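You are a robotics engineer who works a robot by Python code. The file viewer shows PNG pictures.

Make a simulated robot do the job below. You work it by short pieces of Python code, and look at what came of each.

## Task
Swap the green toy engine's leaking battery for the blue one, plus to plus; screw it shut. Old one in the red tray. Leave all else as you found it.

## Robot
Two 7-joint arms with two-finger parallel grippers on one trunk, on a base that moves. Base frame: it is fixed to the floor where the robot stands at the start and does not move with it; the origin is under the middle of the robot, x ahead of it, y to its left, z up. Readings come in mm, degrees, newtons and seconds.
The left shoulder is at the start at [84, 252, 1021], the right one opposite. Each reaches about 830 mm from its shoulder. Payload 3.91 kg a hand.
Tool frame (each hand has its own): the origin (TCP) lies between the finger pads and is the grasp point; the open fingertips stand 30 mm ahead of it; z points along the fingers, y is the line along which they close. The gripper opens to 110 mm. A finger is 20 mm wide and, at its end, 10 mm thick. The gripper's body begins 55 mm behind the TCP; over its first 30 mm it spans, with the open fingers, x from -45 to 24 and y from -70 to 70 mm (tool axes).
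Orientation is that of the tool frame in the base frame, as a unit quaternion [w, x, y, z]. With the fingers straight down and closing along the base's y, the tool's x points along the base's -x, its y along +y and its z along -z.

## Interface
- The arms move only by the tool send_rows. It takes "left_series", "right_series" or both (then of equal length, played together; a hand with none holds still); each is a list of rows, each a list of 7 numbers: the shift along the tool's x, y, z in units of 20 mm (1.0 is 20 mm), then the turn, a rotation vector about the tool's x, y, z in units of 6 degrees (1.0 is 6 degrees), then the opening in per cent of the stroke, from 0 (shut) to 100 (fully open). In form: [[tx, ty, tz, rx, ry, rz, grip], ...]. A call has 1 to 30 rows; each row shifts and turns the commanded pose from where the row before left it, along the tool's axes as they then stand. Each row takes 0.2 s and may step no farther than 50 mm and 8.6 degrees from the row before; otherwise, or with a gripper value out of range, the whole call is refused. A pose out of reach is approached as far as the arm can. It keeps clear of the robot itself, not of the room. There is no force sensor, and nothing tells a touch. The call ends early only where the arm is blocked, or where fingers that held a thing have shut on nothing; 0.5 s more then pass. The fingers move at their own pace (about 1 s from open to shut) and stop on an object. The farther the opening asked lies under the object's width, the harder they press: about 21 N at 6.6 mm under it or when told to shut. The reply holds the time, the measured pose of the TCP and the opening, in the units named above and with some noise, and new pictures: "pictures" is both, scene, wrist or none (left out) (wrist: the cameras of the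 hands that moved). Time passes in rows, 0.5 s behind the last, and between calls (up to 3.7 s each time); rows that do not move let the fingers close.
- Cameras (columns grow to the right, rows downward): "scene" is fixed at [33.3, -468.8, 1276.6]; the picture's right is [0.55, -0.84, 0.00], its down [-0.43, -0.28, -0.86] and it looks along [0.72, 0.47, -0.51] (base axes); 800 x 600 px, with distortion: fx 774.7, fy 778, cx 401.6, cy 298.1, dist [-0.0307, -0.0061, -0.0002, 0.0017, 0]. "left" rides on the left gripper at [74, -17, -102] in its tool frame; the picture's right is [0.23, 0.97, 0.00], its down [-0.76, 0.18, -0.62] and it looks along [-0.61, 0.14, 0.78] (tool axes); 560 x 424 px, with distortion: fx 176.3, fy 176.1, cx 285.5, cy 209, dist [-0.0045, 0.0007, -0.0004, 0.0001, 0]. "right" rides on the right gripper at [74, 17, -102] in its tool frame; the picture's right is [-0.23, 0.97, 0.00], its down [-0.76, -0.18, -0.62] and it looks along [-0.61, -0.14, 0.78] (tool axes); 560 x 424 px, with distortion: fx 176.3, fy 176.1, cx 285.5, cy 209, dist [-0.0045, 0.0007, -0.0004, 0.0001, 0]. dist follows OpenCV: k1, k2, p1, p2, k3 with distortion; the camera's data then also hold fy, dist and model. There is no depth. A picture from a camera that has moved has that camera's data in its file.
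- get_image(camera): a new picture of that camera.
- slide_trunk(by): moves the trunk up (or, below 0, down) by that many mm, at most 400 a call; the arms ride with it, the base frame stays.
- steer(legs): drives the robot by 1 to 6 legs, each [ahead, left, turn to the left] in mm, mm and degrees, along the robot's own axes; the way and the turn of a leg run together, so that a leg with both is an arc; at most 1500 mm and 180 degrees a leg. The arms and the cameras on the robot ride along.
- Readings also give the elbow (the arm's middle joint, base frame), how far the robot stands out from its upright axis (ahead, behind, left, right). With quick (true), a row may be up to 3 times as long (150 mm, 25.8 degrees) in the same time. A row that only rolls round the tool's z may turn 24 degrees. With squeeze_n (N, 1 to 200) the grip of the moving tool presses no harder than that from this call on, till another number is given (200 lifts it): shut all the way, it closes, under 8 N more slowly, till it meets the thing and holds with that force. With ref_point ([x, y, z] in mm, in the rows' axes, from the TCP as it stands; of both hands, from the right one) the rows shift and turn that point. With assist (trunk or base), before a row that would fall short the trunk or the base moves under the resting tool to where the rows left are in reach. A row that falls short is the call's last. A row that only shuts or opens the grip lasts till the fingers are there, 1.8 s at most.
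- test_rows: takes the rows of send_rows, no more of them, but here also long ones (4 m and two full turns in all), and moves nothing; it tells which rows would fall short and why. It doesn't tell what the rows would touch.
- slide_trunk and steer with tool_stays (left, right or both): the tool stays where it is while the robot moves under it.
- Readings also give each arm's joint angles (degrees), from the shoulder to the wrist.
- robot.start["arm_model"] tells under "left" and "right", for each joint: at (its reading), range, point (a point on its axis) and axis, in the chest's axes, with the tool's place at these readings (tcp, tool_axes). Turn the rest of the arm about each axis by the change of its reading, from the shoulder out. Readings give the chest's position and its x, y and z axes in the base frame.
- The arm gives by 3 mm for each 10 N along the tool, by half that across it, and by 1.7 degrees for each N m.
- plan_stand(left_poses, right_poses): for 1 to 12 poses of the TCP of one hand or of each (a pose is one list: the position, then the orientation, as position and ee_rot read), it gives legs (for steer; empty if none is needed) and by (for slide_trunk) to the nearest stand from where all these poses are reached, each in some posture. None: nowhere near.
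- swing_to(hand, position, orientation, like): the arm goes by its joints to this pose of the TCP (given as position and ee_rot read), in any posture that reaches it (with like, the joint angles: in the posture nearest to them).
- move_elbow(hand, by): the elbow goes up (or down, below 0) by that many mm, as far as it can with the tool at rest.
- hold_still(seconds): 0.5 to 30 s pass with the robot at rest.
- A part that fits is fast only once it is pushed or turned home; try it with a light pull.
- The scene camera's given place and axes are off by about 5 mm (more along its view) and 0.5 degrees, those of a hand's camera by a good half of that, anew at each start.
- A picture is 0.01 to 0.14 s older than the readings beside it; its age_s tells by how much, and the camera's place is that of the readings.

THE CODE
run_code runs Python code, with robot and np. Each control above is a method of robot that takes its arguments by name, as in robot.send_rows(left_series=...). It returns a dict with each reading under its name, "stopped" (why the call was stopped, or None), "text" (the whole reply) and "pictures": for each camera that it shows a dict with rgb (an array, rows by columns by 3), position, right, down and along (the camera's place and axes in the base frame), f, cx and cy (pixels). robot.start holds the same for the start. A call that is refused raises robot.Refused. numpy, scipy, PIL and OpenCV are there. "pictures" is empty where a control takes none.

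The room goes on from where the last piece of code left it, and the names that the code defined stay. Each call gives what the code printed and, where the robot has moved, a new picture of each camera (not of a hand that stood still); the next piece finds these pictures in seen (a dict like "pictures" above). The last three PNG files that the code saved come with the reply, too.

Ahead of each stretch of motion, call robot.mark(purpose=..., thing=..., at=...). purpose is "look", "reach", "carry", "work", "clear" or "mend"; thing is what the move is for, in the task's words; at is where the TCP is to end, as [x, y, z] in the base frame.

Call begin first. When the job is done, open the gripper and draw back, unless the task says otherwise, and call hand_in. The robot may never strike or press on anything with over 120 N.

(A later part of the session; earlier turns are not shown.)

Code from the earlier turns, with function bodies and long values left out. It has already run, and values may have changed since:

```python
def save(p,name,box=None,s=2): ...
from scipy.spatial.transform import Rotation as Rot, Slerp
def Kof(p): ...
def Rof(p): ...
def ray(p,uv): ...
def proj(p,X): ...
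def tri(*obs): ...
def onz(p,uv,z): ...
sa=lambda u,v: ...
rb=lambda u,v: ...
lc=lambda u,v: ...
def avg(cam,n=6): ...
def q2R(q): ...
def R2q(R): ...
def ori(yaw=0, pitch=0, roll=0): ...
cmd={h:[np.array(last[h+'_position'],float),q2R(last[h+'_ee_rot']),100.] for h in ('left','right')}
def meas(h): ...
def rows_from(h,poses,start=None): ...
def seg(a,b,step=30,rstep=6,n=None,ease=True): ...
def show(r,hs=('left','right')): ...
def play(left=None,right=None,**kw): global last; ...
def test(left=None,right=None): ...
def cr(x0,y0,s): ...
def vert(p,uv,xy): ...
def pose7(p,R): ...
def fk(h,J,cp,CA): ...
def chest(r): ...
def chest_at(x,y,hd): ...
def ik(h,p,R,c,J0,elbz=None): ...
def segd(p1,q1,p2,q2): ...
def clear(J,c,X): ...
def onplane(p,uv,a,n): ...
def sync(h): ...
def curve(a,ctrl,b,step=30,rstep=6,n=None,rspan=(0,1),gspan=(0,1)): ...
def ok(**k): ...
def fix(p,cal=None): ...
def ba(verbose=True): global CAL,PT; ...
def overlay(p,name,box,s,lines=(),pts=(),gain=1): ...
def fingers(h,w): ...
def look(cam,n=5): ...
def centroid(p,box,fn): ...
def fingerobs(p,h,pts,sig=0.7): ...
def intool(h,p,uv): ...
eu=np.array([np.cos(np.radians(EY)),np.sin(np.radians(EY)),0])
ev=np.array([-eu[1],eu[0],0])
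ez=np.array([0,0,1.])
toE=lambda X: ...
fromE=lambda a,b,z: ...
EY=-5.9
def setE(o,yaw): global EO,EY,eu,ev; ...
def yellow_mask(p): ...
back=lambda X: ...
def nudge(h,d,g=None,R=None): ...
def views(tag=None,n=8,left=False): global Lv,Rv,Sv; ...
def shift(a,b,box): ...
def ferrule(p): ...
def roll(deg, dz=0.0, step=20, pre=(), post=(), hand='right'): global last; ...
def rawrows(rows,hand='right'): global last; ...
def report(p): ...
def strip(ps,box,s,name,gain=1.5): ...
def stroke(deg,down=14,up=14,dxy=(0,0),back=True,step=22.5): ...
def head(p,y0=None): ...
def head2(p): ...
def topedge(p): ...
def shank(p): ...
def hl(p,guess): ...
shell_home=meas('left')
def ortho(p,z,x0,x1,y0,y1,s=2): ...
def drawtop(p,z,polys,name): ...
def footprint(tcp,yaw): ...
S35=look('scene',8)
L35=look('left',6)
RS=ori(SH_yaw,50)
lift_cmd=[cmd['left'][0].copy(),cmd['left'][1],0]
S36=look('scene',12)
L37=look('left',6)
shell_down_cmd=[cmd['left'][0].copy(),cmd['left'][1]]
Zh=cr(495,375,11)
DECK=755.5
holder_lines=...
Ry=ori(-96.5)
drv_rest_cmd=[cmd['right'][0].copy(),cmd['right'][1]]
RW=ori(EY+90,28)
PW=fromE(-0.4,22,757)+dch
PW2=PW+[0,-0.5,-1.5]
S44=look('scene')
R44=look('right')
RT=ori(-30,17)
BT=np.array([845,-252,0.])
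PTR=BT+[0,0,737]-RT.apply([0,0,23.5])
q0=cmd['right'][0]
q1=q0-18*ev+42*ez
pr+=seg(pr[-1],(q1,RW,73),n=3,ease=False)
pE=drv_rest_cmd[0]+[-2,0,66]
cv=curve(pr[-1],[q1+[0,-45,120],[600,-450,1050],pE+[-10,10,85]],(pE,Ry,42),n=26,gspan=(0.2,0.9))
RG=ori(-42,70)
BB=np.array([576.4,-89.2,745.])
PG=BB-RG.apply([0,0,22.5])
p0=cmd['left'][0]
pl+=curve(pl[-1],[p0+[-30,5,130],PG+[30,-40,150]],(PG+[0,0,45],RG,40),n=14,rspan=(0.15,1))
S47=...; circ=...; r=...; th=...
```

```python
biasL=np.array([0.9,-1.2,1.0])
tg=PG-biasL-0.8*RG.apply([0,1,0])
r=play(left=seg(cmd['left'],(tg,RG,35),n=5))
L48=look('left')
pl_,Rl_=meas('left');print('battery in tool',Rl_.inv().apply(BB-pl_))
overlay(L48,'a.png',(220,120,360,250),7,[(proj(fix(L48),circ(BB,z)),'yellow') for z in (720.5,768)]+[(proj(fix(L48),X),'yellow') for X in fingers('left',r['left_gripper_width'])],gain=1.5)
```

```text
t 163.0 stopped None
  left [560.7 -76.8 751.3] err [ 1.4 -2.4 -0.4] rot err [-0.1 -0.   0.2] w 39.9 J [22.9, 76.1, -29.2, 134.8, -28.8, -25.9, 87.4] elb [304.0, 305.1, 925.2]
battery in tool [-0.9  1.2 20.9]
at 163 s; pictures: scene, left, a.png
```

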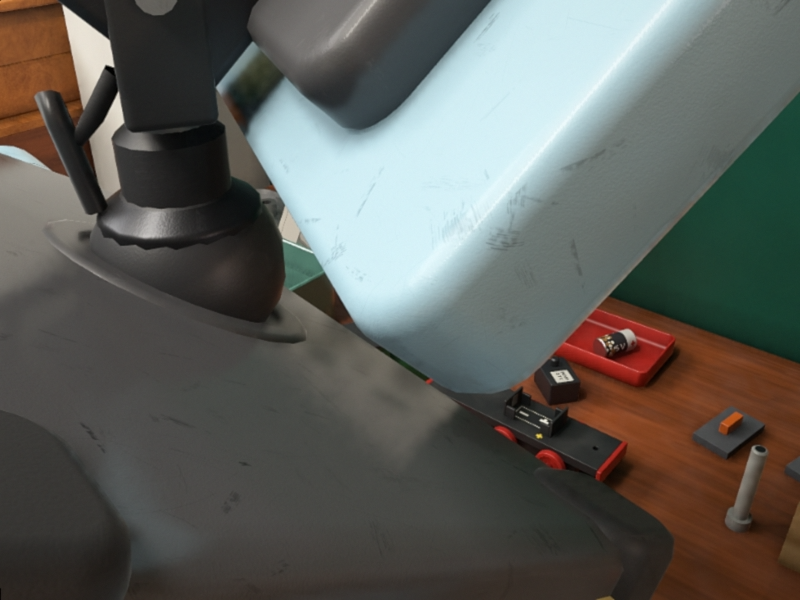

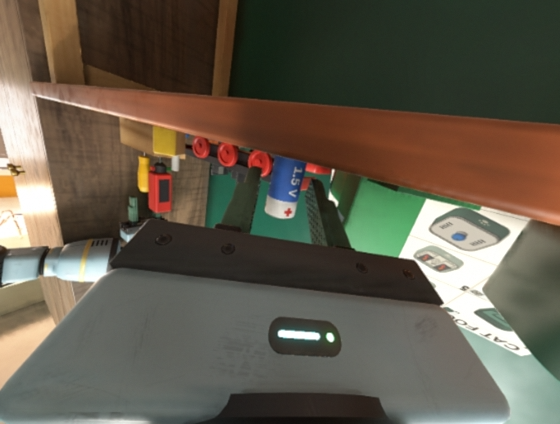

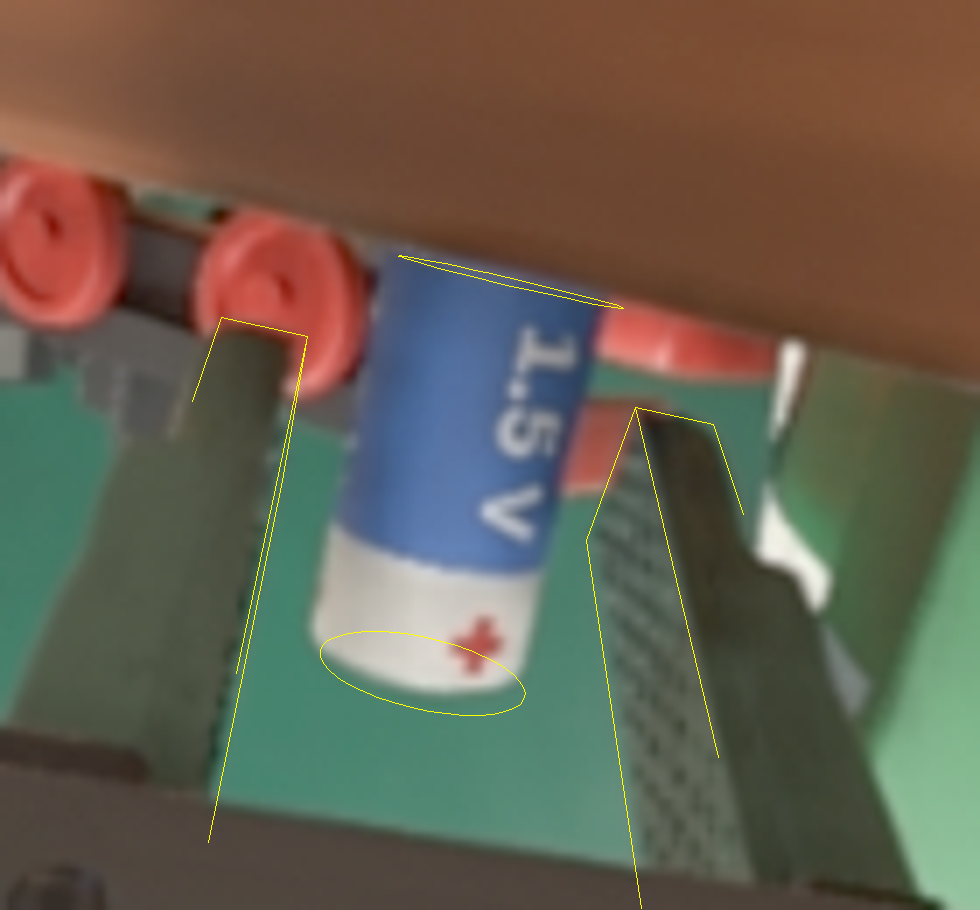

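```python
# where the chassis stands now (scene camera, against the earlier picture)
fS=fix(S47)
def moved(box,uv,z,a=S36,b=None):
    s=shift(a,b or S47,box);return s,toE(onz(fS,np.array(uv)+s[:2],z))-toE(onz(fS,uv,z))
print(moved((588,438,632,475),Zh(1137,800),DECK),moved((536,430,548,442),Zh(517,668),DECK),moved((497,424,520,436),(508,430),750))
a=nudge('left',-0.9*np.array([np.cos(np.radians(42)),-np.sin(np.radians(42)),0]),28)
r=play(left=[a,(a[0],a[1],0)])
L49=look('left');grip_blue=meas('left');BinT=grip_blue[1].inv().apply(BB-grip_blue[0]);print(BinT)
RN=ori(EY-90-0.4,-20);BC2=fromE(-1.6,72.3,770.7)
PN=BC2-RN.apply([BinT[0],0,BinT[2]])-biasL
p0=cmd['left'][0]
pl=seg(cmd['left'],nudge('left',45*ez),n=3,ease=False)
pl+=curve(pl[-1],[p0+[5,-10,115],PN+[-10,30,90]],(PN+[0,0,25],RN,0),n=18)
if 22<r['left_gripper_width']<28 and ok(left=pl+[(PN-[0,0,8],RN,0)]):
    robot.mark(purpose="carry",thing="blue battery into the holder, plus to plus",at=list(map(float,PN)))
    r=play(left=pl)
    L50=look('left',8);S50=look('scene',10)
    overlay(L50,'a.png',(220,100,360,250),7,gain=1.7)
    overlay(S50,'b.png',(490,350,600,450),10,gain=1.8)
```

```text
((-2.86, 0.6, 0.98), array([-2.6,  1.8,  0. ])) ((-2.81, 0.14, 0.99), array([-2. ,  2.1,  0. ])) ((-2.36, -0.26, 0.98), array([-1.2,  2.1,  0. ]))
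t 163.9 stopped None
  left [561.3 -74.9 753.4] err [ 2.7 -1.1  1.7] rot err [-0.1 -0.1  0. ] w 24.8 J [22.6, 76.4, -28.9, 135.0, -29.0, -26.0, 87.7] elb [305.2, 305.7, 926.8]
[ 0.8 -0.5 22.4]
every row is in reach
t 168.5 stopped None
  left [ 636.3 -246.   815.5] err [ 1.4 -2.   0. ] rot err [0.2 0.2 0.2] w 24.8 J [123.7, 18.6, -93.6, 82.3, 84.0, -105.4, -17.1] elb [544.9, -15.9, 1015.7]
at 169 s; pictures: scene, left, a.png, b.png
```

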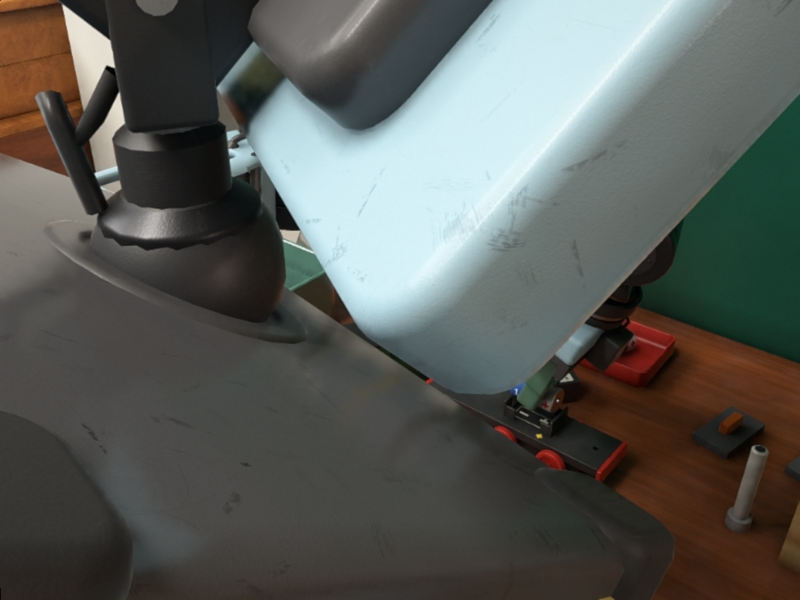

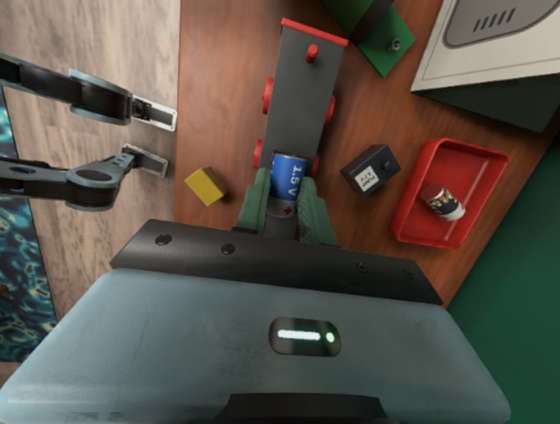

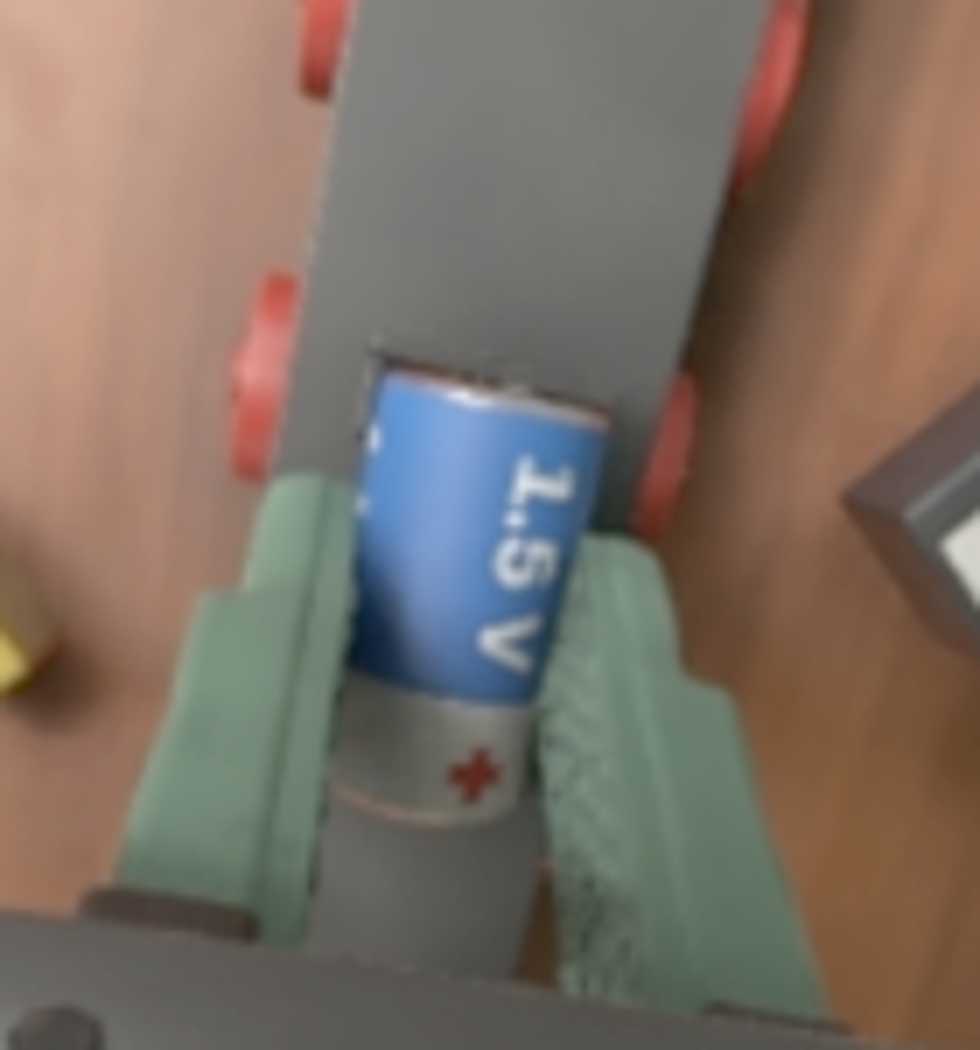

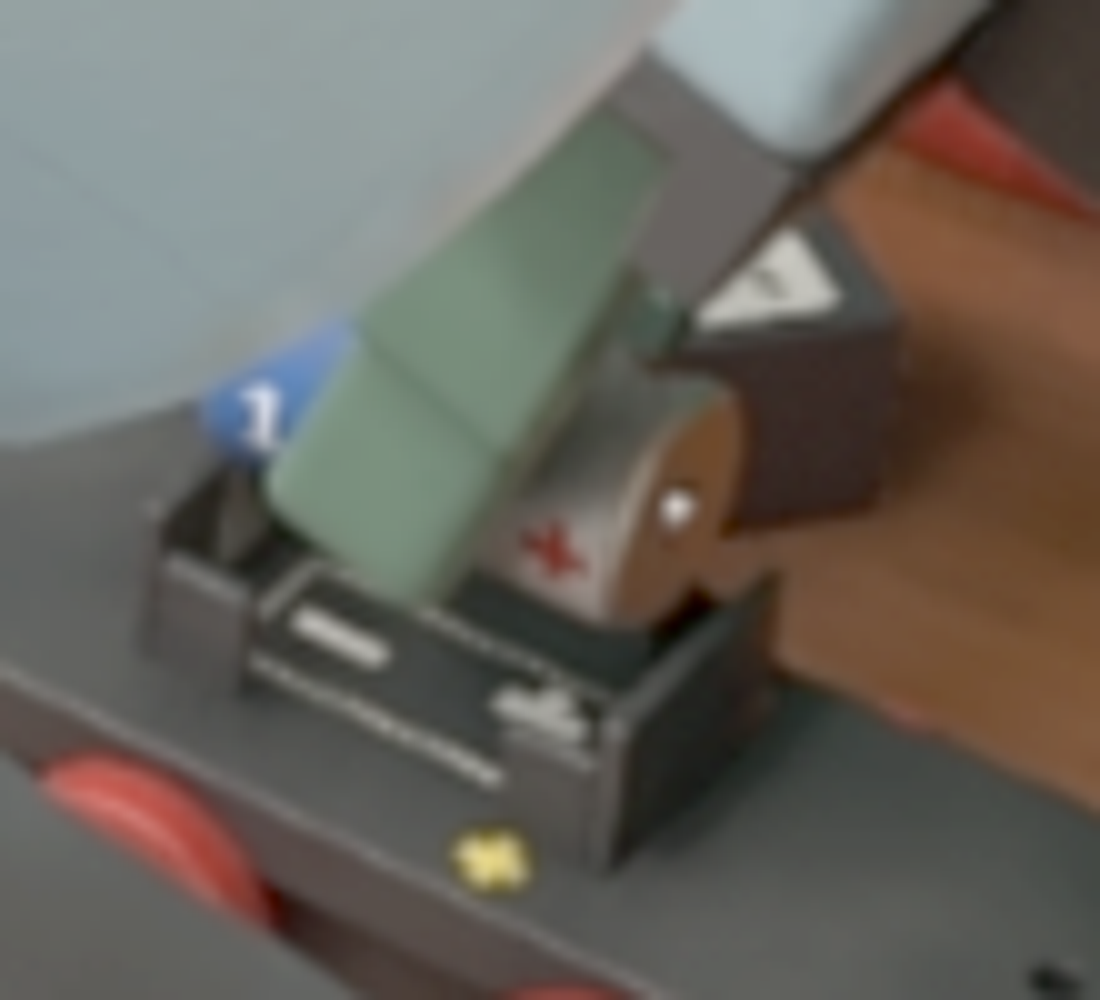

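```python
Z50=cr(220,100,7);Z50s=cr(490,350,10);fL=fix(L50);fS=fix(S50)
pl_,Rl_=meas('left');bc=pl_+Rl_.apply([0.8,0,22.4]);print('battery centre',toE(bc),'cam',toE(fL['position']));zc=bc[2]
print('rear face sides',[toE(onz(fL,Z50(*q),zc)) for q in [(383,368),(611,417)]],'top',toE(onz(fL,Z50(480,391),zc+12.5)))
print('sides mid',[toE(onz(fL,Z50(*q),zc)) for q in [(366,470),(585,535)]],'front top',toE(onz(fL,Z50(425,826),zc+12.5)))
print('holder rear outer corner',toE(onz(fL,Z50(372,341),773.8)),'inner edge',[toE(onz(fL,Z50(*q),773.8)) for q in [(400,358),(590,403)]],'side wall outer',toE(onz(fL,Z50(360,400),767.7)))
def edge(p,row,c0,c1,fn):
    v=fn(p['rgb'][row,c0:c1].astype(float));lo,hi=v[:2].mean(),v[-2:].mean();w=np.clip((v-hi)/(lo-hi),0,1);return (c0-0.5+w.sum(),row)
print('deck edges',[toE(onz(fL,Z50(*q),DECK)) for q in [(322,170),(712,250)]])
print('peg',centroid(L50,(304,42,324,63),lambda im:im[...,0]-im[...,1]-30))
print('nub',toE(onplane(fS,Z50s(678,507),fromE(-1.5,0,0),eu)),'wall corner',toE(onplane(fS,Z50s(614,725),fromE(-18,0,0),eu)),'rear corner',toE(onplane(fS,Z50s(153,507),fromE(-17.6,0,0),eu)))
def ring(v,u=-1.5,z=None):return np.array([fromE(u+12.9*np.cos(t),v,(z or zc)+12.9*np.sin(t)) for t in th])
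overlay(S50,'b.png',(490,350,600,450),10,[(proj(fS,ring(v)),'yellow') for v in (48.5,96)]+[(proj(fS,X),'cyan') for X in holder_lines((-1.8,2.1,0))],gain=1.8)
overlay(L50,'a.png',(255,30,345,170),8,[(proj(fL,X),'cyan') for X in holder_lines((-1.8,2.1,0))],gain=1.7)
```

```text
battery centre [ -1.2  71.6 794.8] cam [-21.4  99.  936.1]
rear face sides [array([-17.7,  97.2, 794.8]), array([  8.2,  97.5, 794.8])] top [ -8.   97.3 807.3]
sides mid [array([-17.4,  86.2, 794.8]), array([  8.6,  84.1, 794.8])] front top [ -3.9  50.2 807.3]
holder rear outer corner [-19.1  99.8 773.8] inner edge [array([-15.3,  98.6, 773.8]), array([  9.5,  98.4, 773.8])] side wall outer [-19.1  92.3 767.7]
deck edges [array([-29.3, 119.5, 755.5]), array([ 24.7, 121.6, 755.5])]
peg (np.float64(311.86897007457753), np.float64(50.71556688379118))
nub [ -1.5  49.8 789.2] wall corner [-18.   45.9 773.9] rear corner [-17.6 100.4 774. ]
at 169 s; pictures: b.png, a.png
```

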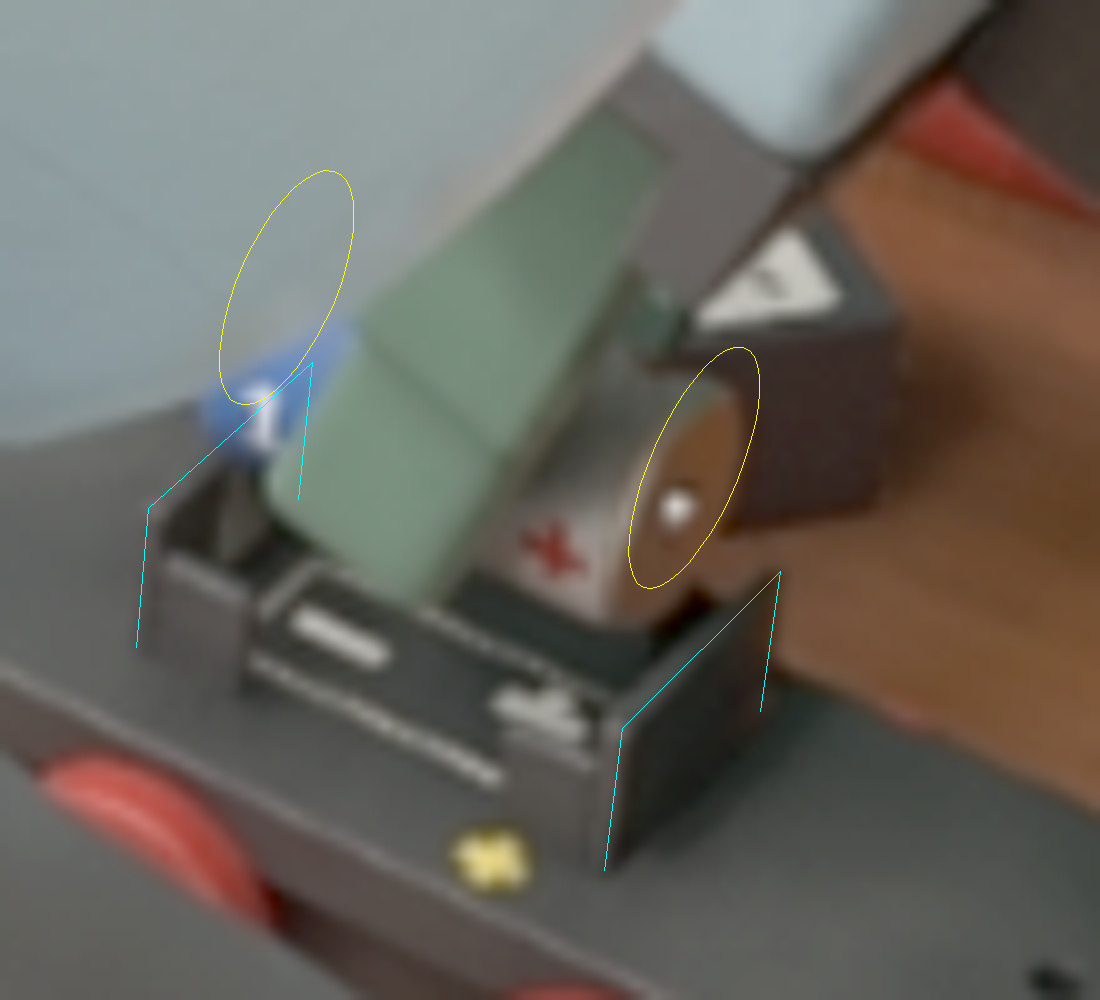

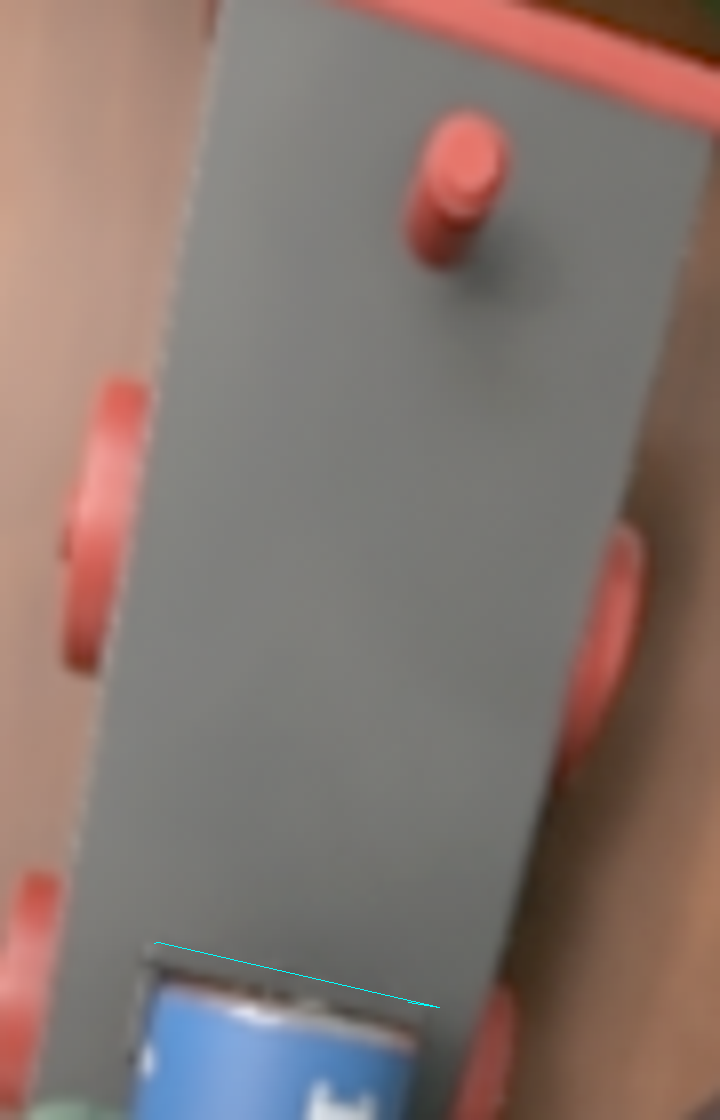

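```python
r=play(left=[nudge('left',1.3*eu-3*ez),nudge('left',1.3*eu-7*ez),nudge('left',1.3*eu-10*ez)])
def batviews():
    global Lb,Sb
    Lb=look('left',6);Sb=look('scene',8)
    overlay(Lb,'a.png',(250,130,330,230),9,gain=1.7);overlay(Sb,'b.png',(495,365,585,450),9,gain=1.8)
    print('battery in hand',shift(L50,Lb,(277,160,300,215)),'chassis',shift(S47,Sb,(588,438,632,475)))
batviews()
```

```text
t 169.5 stopped None
  left [ 637.5 -245.1  806.6] err [ 1.3 -1.   1.1] rot err [0.1 0.1 0.3] w 24.8 J [125.3, 18.3, -97.7, 82.1, 86.0, -102.0, -16.9] elb [545.7, -17.4, 1022.9]
battery in hand (-0.03, -0.0, 1.0) chassis (0.26, -0.14, 0.83)
at 169 s; pictures: scene, left, a.png, b.png
```

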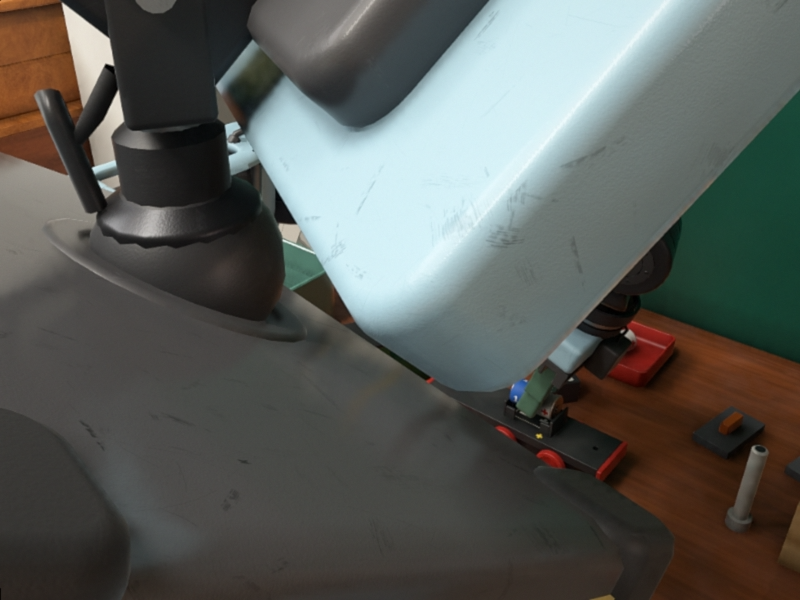

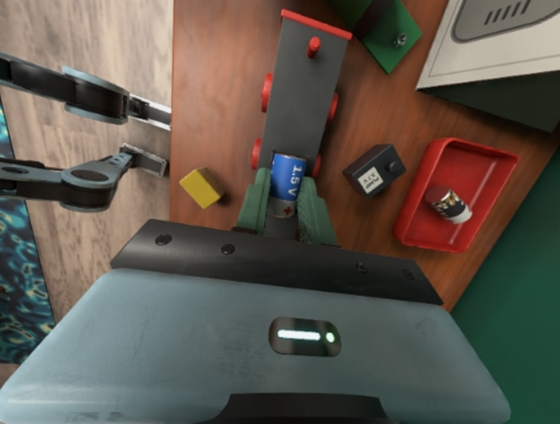

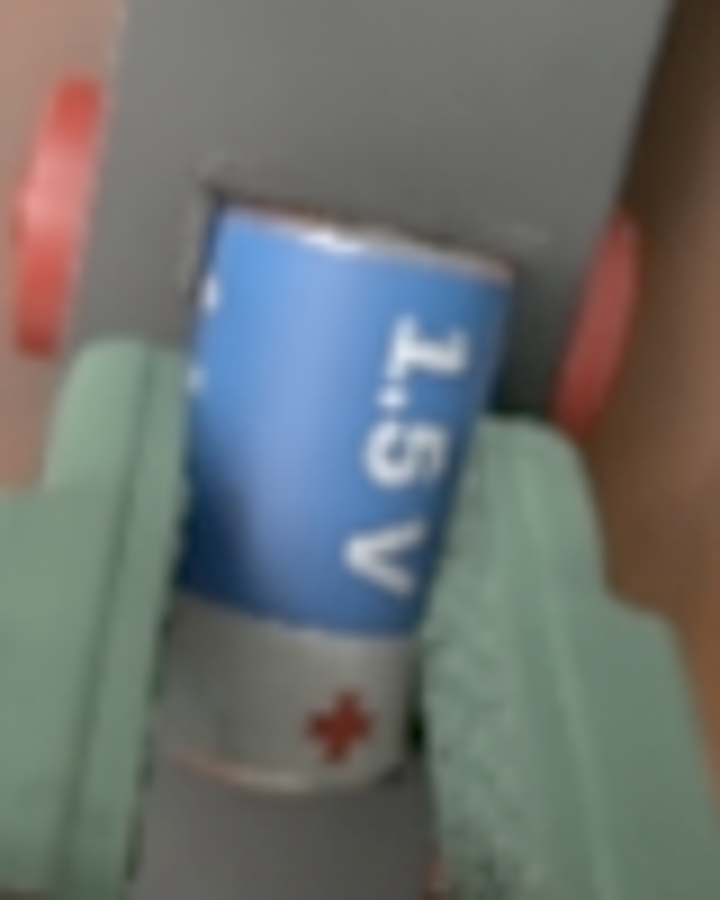

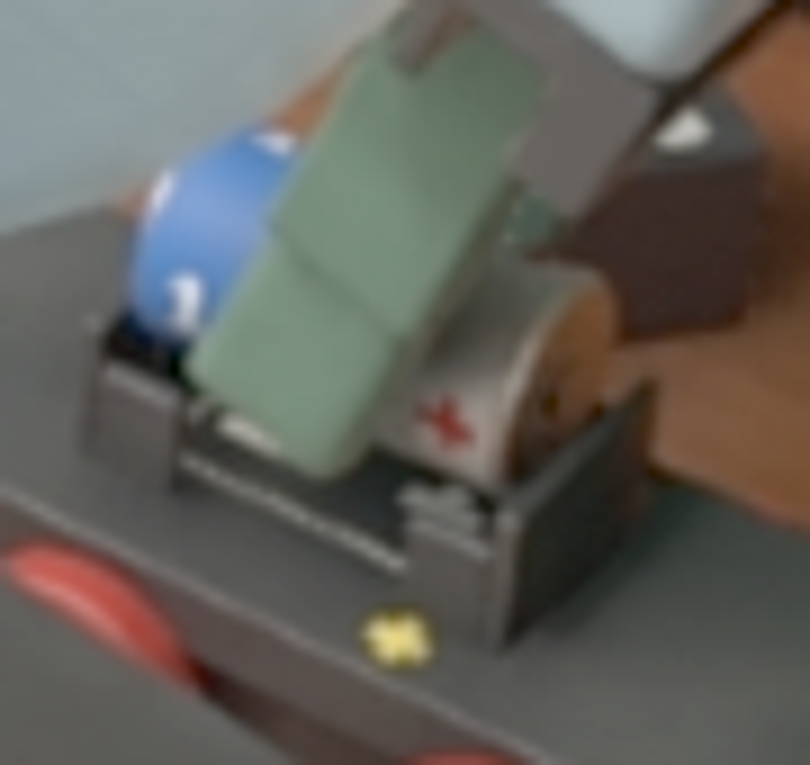

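```python
robot.mark(purpose="work",thing="press the blue battery home",at=list(map(float,cmd['left'][0]-[0,0,15])))
r=play(left=[nudge('left',-z*ez) for z in (4,8,11,14,16,18,18)])
batviews()
```

```text
t 170.9 stopped None
  left [ 636.5 -245.9  791.1] err [ 0.3 -1.8  3.6] rot err [ 0.1 -0.1  0.2] w 24.8 J [123.9, 18.1, -98.1, 81.5, 84.7, -101.0, -17.0] elb [543.9, -18.7, 1013.2]
battery in hand (-0.02, -0.02, 0.99) chassis (0.39, -0.17, 0.8)
at 171 s; pictures: scene, left, a.png, b.png
```

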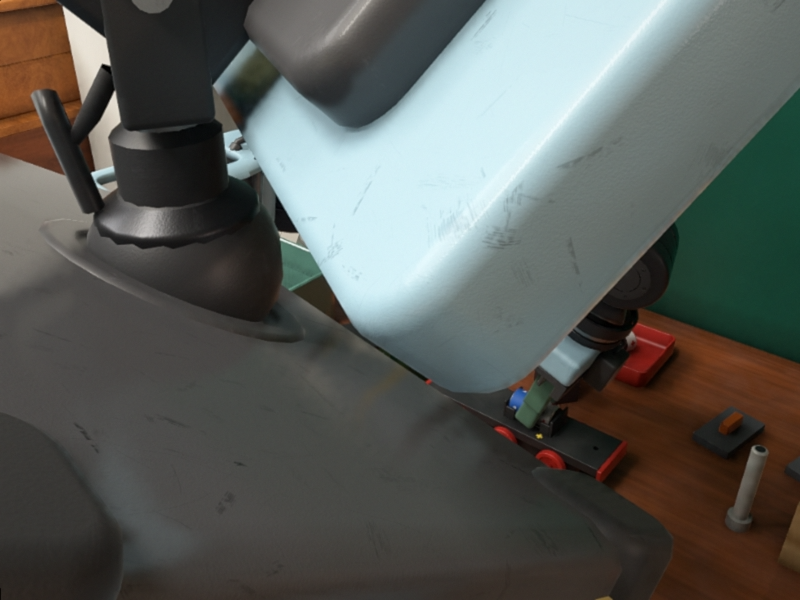

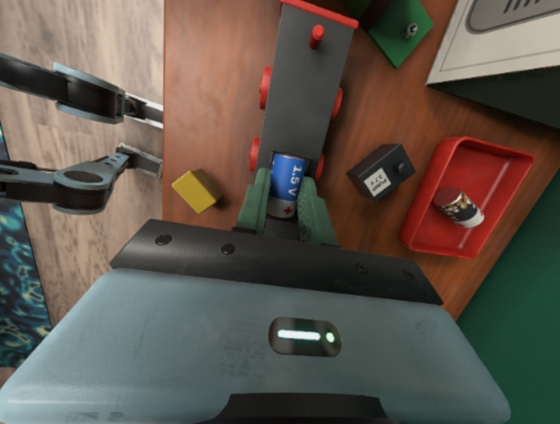

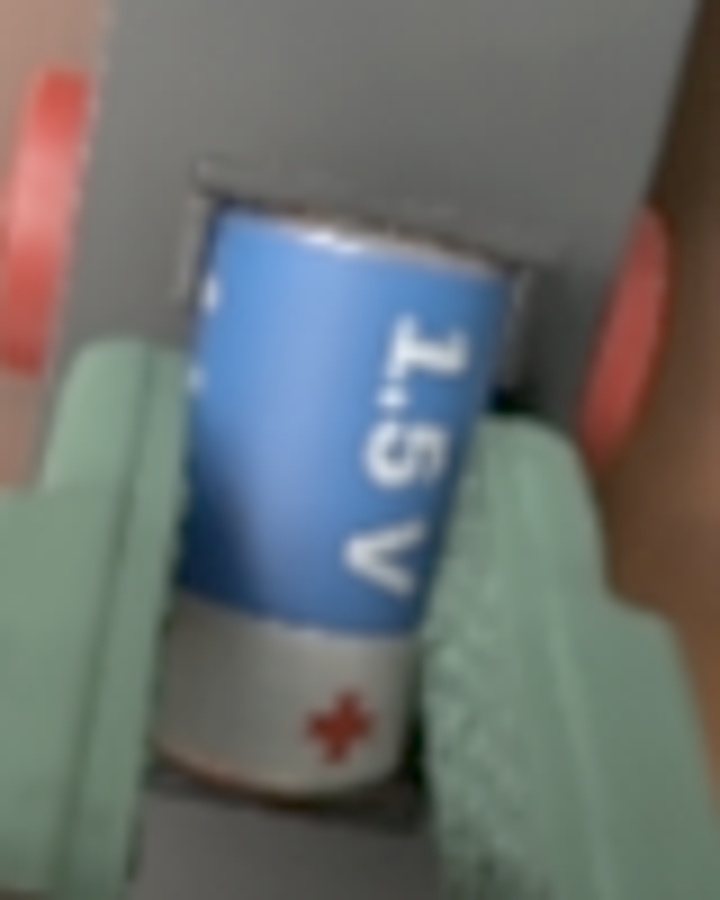

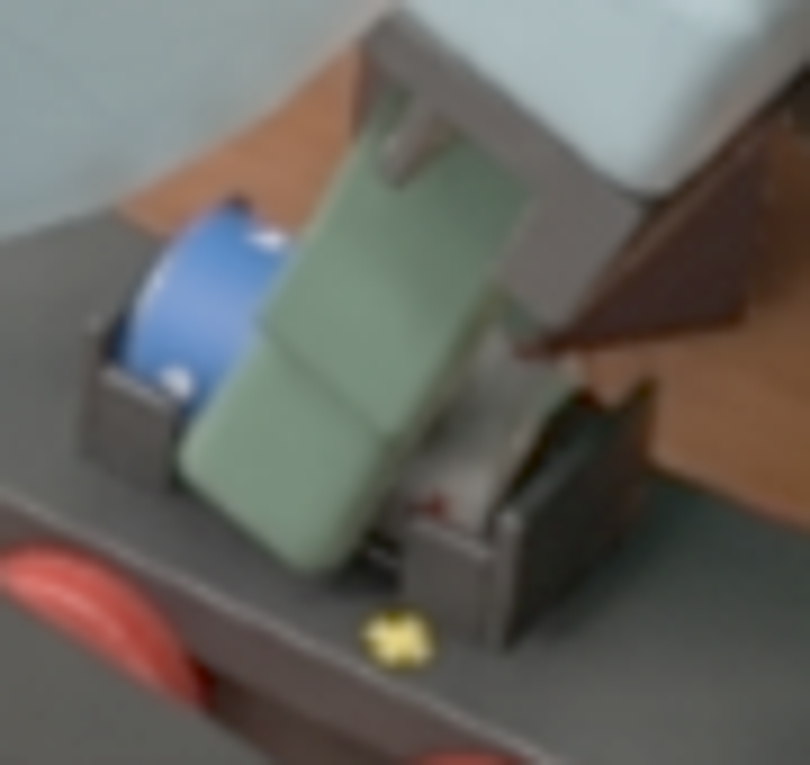

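```python
Sb0=Sb;Lb0=Lb
r=play(left=[nudge('left',z*ez) for z in (-1.5,-3,-3,1,4,6)])
batviews()
print('plus mark',shift(Sb0,Sb,(533,430,546,442)),'front',shift(Sb0,Sb,(590,440,632,478)),'chassis in hand view',shift(Lb0,Lb,(245,60,345,150)))
```

```text
t 172.6 stopped None
  left [ 637.7 -245.5  792. ] err [ 1.5 -1.4 -1.5] rot err [-0.   0.   0.2] w 24.8 J [123.9, 18.3, -97.8, 81.7, 84.8, -101.1, -17.0] elb [542.9, -15.7, 1013.7]
battery in hand (-0.03, -0.02, 0.99) chassis (0.56, -1.63, 0.8)
plus mark (0.16, -0.95, 1.0) front (0.13, -1.45, 0.99) chassis in hand view (-0.07, 0.2, 1.0)
at 173 s; pictures: scene, a.png, b.png
```

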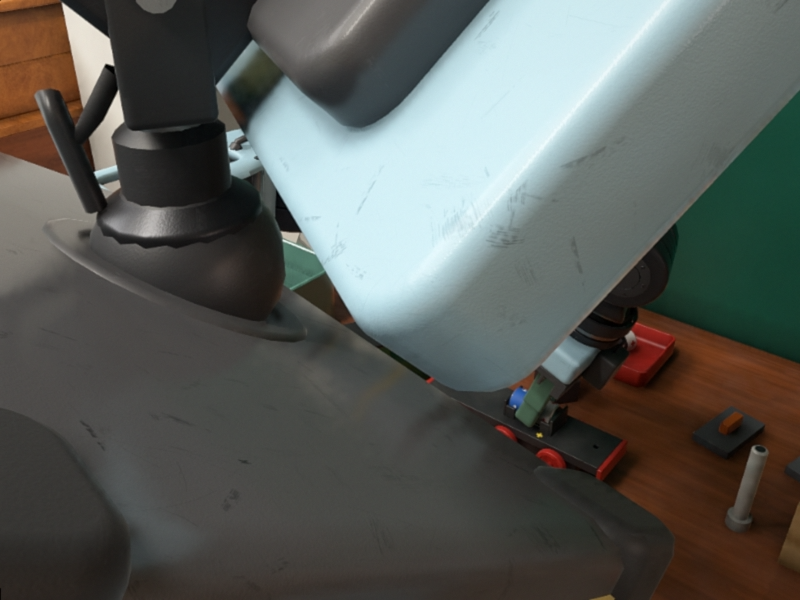

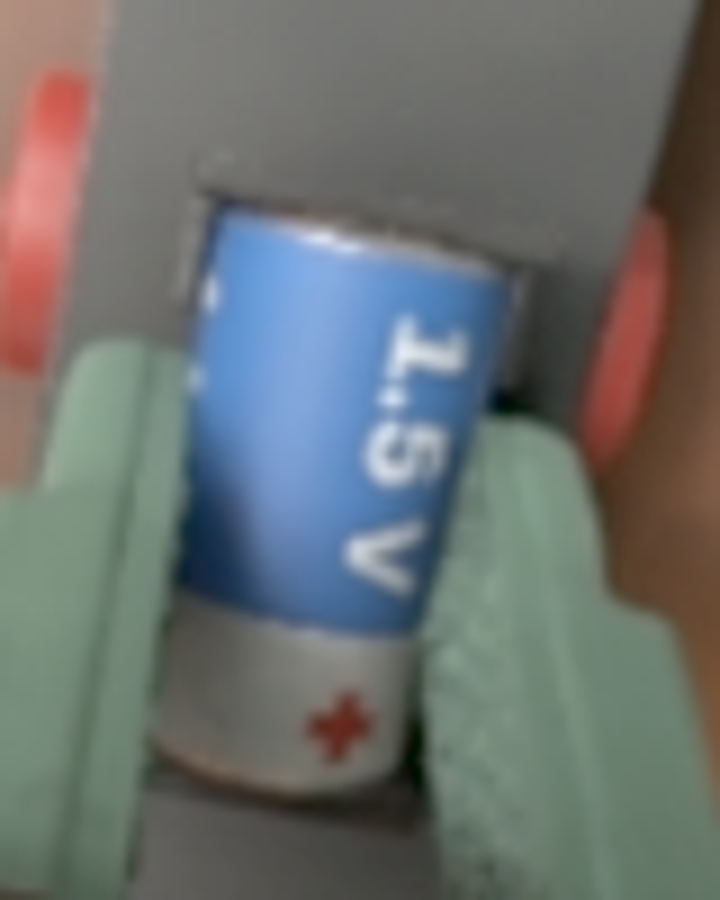

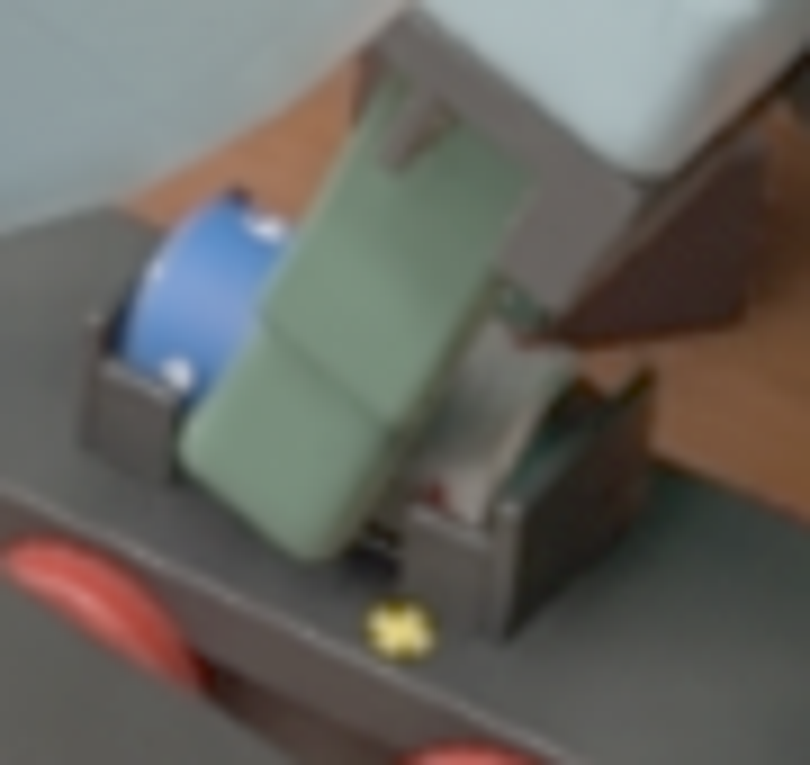

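```python
overlay(L50,'b.png',(340,0,440,90),8,gain=1.7)
robot.mark(purpose="reach",thing="toy engine's green shell (battery cover)",at=list(map(float,shell_down_cmd[0])))
a=nudge('left',-3*ez)
pl=[a,(a[0],a[1],36)];pl+=seg(pl[-1],(a[0]+[0,0,36],a[1],36),n=2,ease=False)
ps=shell_down_cmd[0]+[0,0,0.5]
pl+=curve(pl[-1],[a[0]+[0,40,110],ps+[-30,0,150]],(ps+[-14,9,50],RS,64),n=16,rspan=(0,1),gspan=(0.1,0.7))
pl+=seg(pl[-1],(ps,RS,62),n=5)
print([np.round(p[0]) for p in pl])
if ok(left=pl):
    r=play(left=pl)
    L52=look('left',6);S52=look('scene',10)
    print('shell vs earlier grip',shift(L35,L52,(262,105,362,165)),shift(L37,L52,(262,105,362,165)))
    strip([S36,S52],(495,375,585,450),8,'a.png',1.8)
```

```text
[array([ 636., -244.,  790.]), array([ 636., -244.,  790.]), array([ 636., -244.,  808.]), array([ 636., -244.,  826.]), array([ 636., -238.,  835.]), array([ 635., -229.,  846.]), array([ 633., -217.,  856.]), array([ 631., -201.,  865.]), array([ 628., -183.,  872.]), array([ 624., -163.,  878.]), array([ 620., -141.,  881.]), array([ 617., -119.,  882.]), array([613., -97., 880.]), array([609., -76., 875.]), array([607., -56., 867.]), array([605., -40., 857.]), array([605., -27., 844.]), array([605., -19., 830.]), array([606., -15., 817.]), array([608., -13., 806.]), array([610., -14., 799.]), array([613., -16., 788.]), array([617., -19., 775.]), array([620., -21., 764.]), array([622., -22., 756.])]
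every row is in reach
t 178.1 stopped None
  left [621.3 -23.  755.5] err [-0.7 -1.  -1. ] rot err [-0.   0.1 -0.1] w 67.9 J [105.5, 84.4, -99.7, 129.4, 22.5, -33.2, 63.5] elb [353.0, 296.6, 996.4]
shell vs earlier grip (4.89, -20.49, 0.3) (1.67, -1.52, 0.97)
at 178 s; pictures: scene, left, b.png, a.png
```

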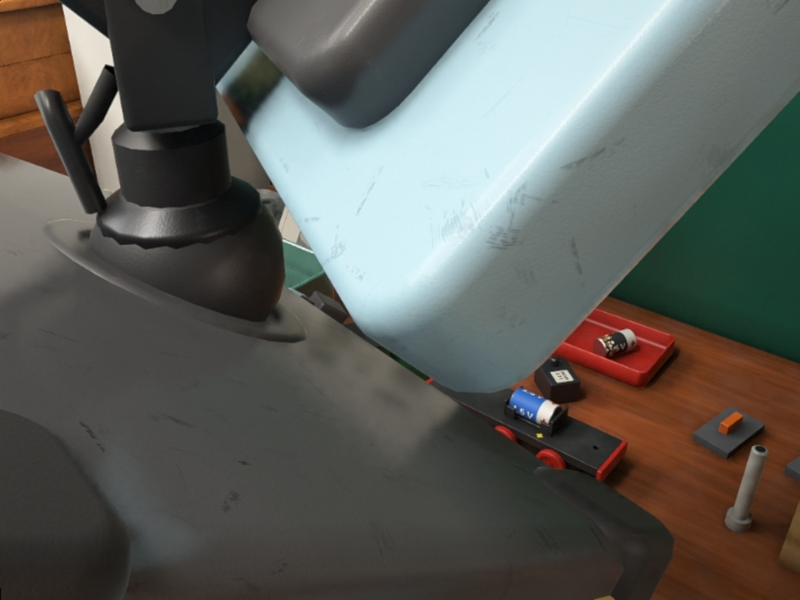

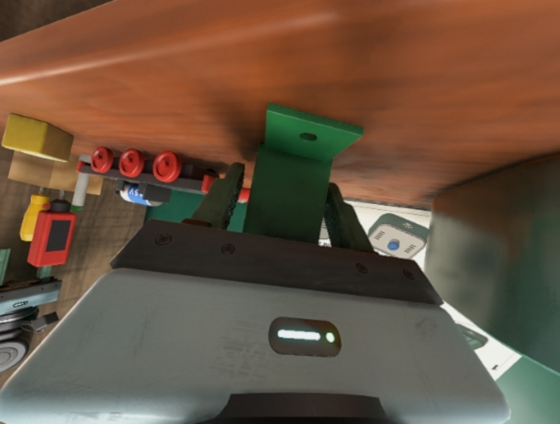

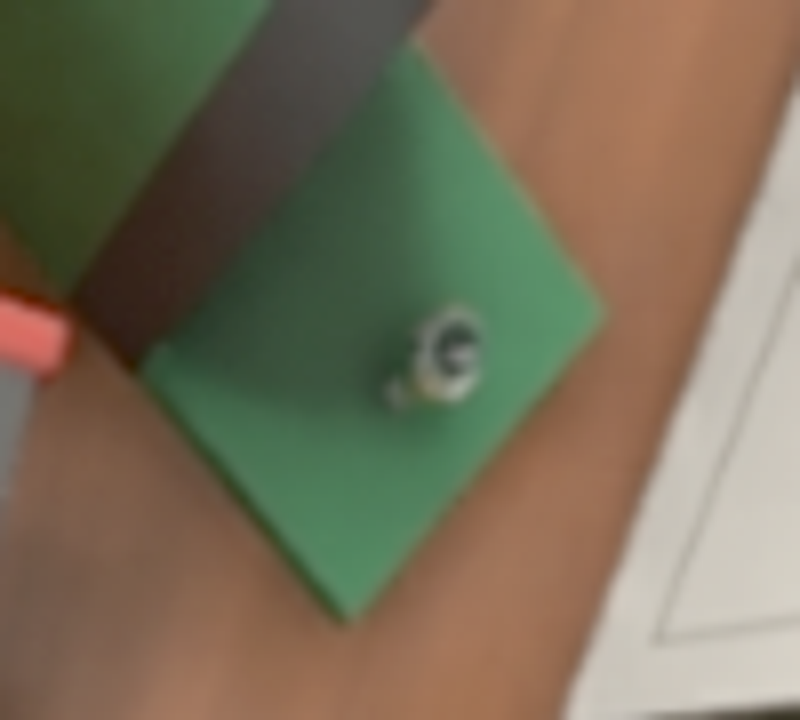

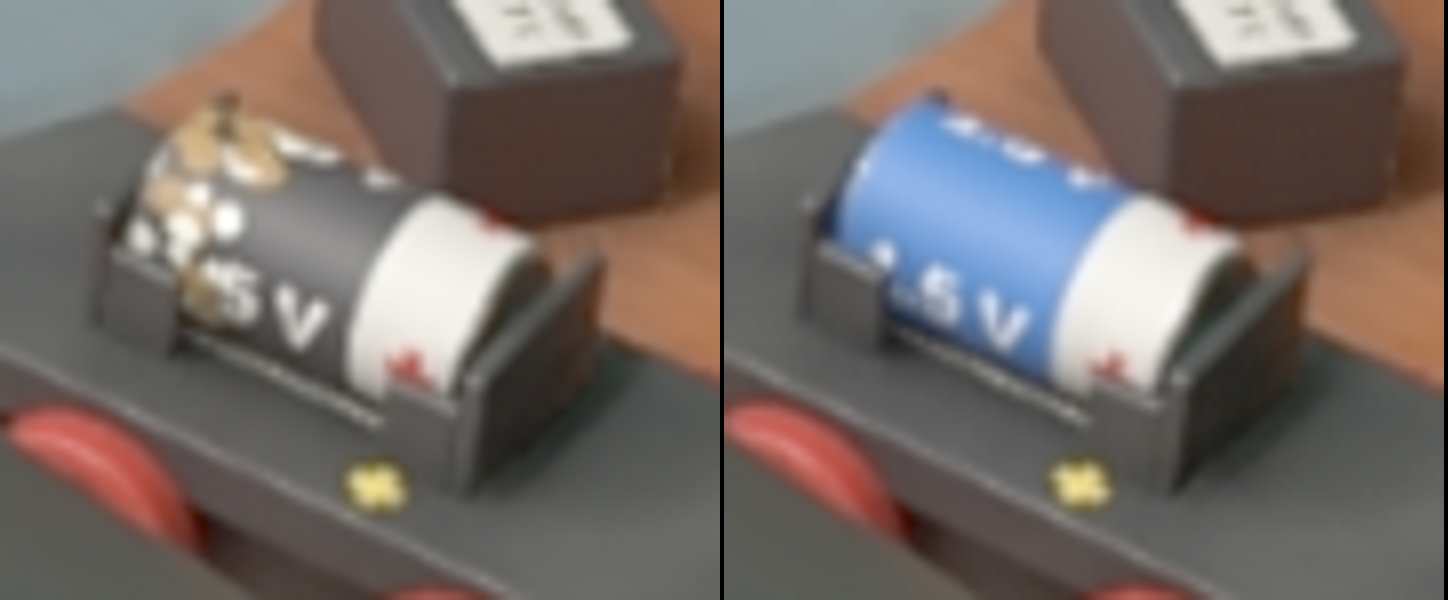

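```python
fS=fix(S52)
m1=moved((588,438,632,475),Zh(1137,800),DECK,b=S52);m2=moved((536,430,548,442),Zh(517,668),DECK,b=S52);m3=moved((497,424,520,436),(508,430),750,b=S52);print(m1,m2,m3)
r=play(left=[nudge('left',0.5*RS.apply([0,1,0]),52),nudge('left',0.5*RS.apply([0,1,0]),0)])
dyaw=-0.7;dcab=-0.6*eu+1.7*ev
RL2=Rot.from_euler('z',dyaw,degrees=True)*lift_cmd[1]
pl=seg(cmd['left'],nudge('left',60*ez),n=4,ease=False)
pl+=curve(pl[-1],[pl[-1][0]+[3,-15,30],[640,-110,855]],(lift_cmd[0]+dcab-4*ez,RL2,0),n=12,rspan=(0.05,0.95))
print([np.round(p[0]) for p in pl])
if 49<r['left_gripper_width']<54 and ok(left=pl):
    robot.mark(purpose="carry",thing="toy engine's green shell (battery cover) back onto the chassis",at=list(map(float,shell_home[0]+dcab)))
    r=play(left=pl)
    L53=look('left',8);S53=look('scene',10)
    strip([L35,L53],(240,0,390,170),4,'a.png',1.6)
    strip([S35,S53],(540,360,650,490),6,'b.png',1.7)
```

```text
((-2.53, -0.11, 0.99), array([-1.4,  2. ,  0. ])) ((-2.38, -0.28, 1.0), array([-1.1,  2.1,  0. ])) ((-2.15, -0.63, 0.98), array([-0.6,  2.3,  0. ]))
t 179.2 stopped None
  left [623.1 -23.2 757.2] err [ 0.8 -1.6  0.7] rot err [-0.1  0.2 -0.3] w 51.5 J [105.4, 84.7, -99.7, 129.3, 22.8, -32.9, 63.2] elb [354.0, 297.9, 996.5]
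[array([622., -22., 772.]), array([622., -22., 786.]), array([622., -22., 802.]), array([622., -22., 816.]), array([623., -26., 823.]), array([625., -35., 830.]), array([627., -46., 837.]), array([630., -60., 841.]), array([632., -76., 845.]), array([635., -92., 847.]), array([ 637., -109.,  847.]), array([ 639., -125.,  847.]), array([ 641., -140.,  846.]), array([ 642., -153.,  844.]), array([ 643., -164.,  842.]), array([ 644., -172.,  840.])]
every row is in reach
t 182.8 stopped None
  left [ 645.9 -171.7  841.1] err [1.9 0.1 1.1] rot err [-0.   0.3  0.1] w 51.5 J [117.0, 60.0, -89.9, 100.3, 125.5, -49.7, -57.0] elb [465.5, 209.7, 994.3]
at 183 s; pictures: scene, left, a.png, b.png
```

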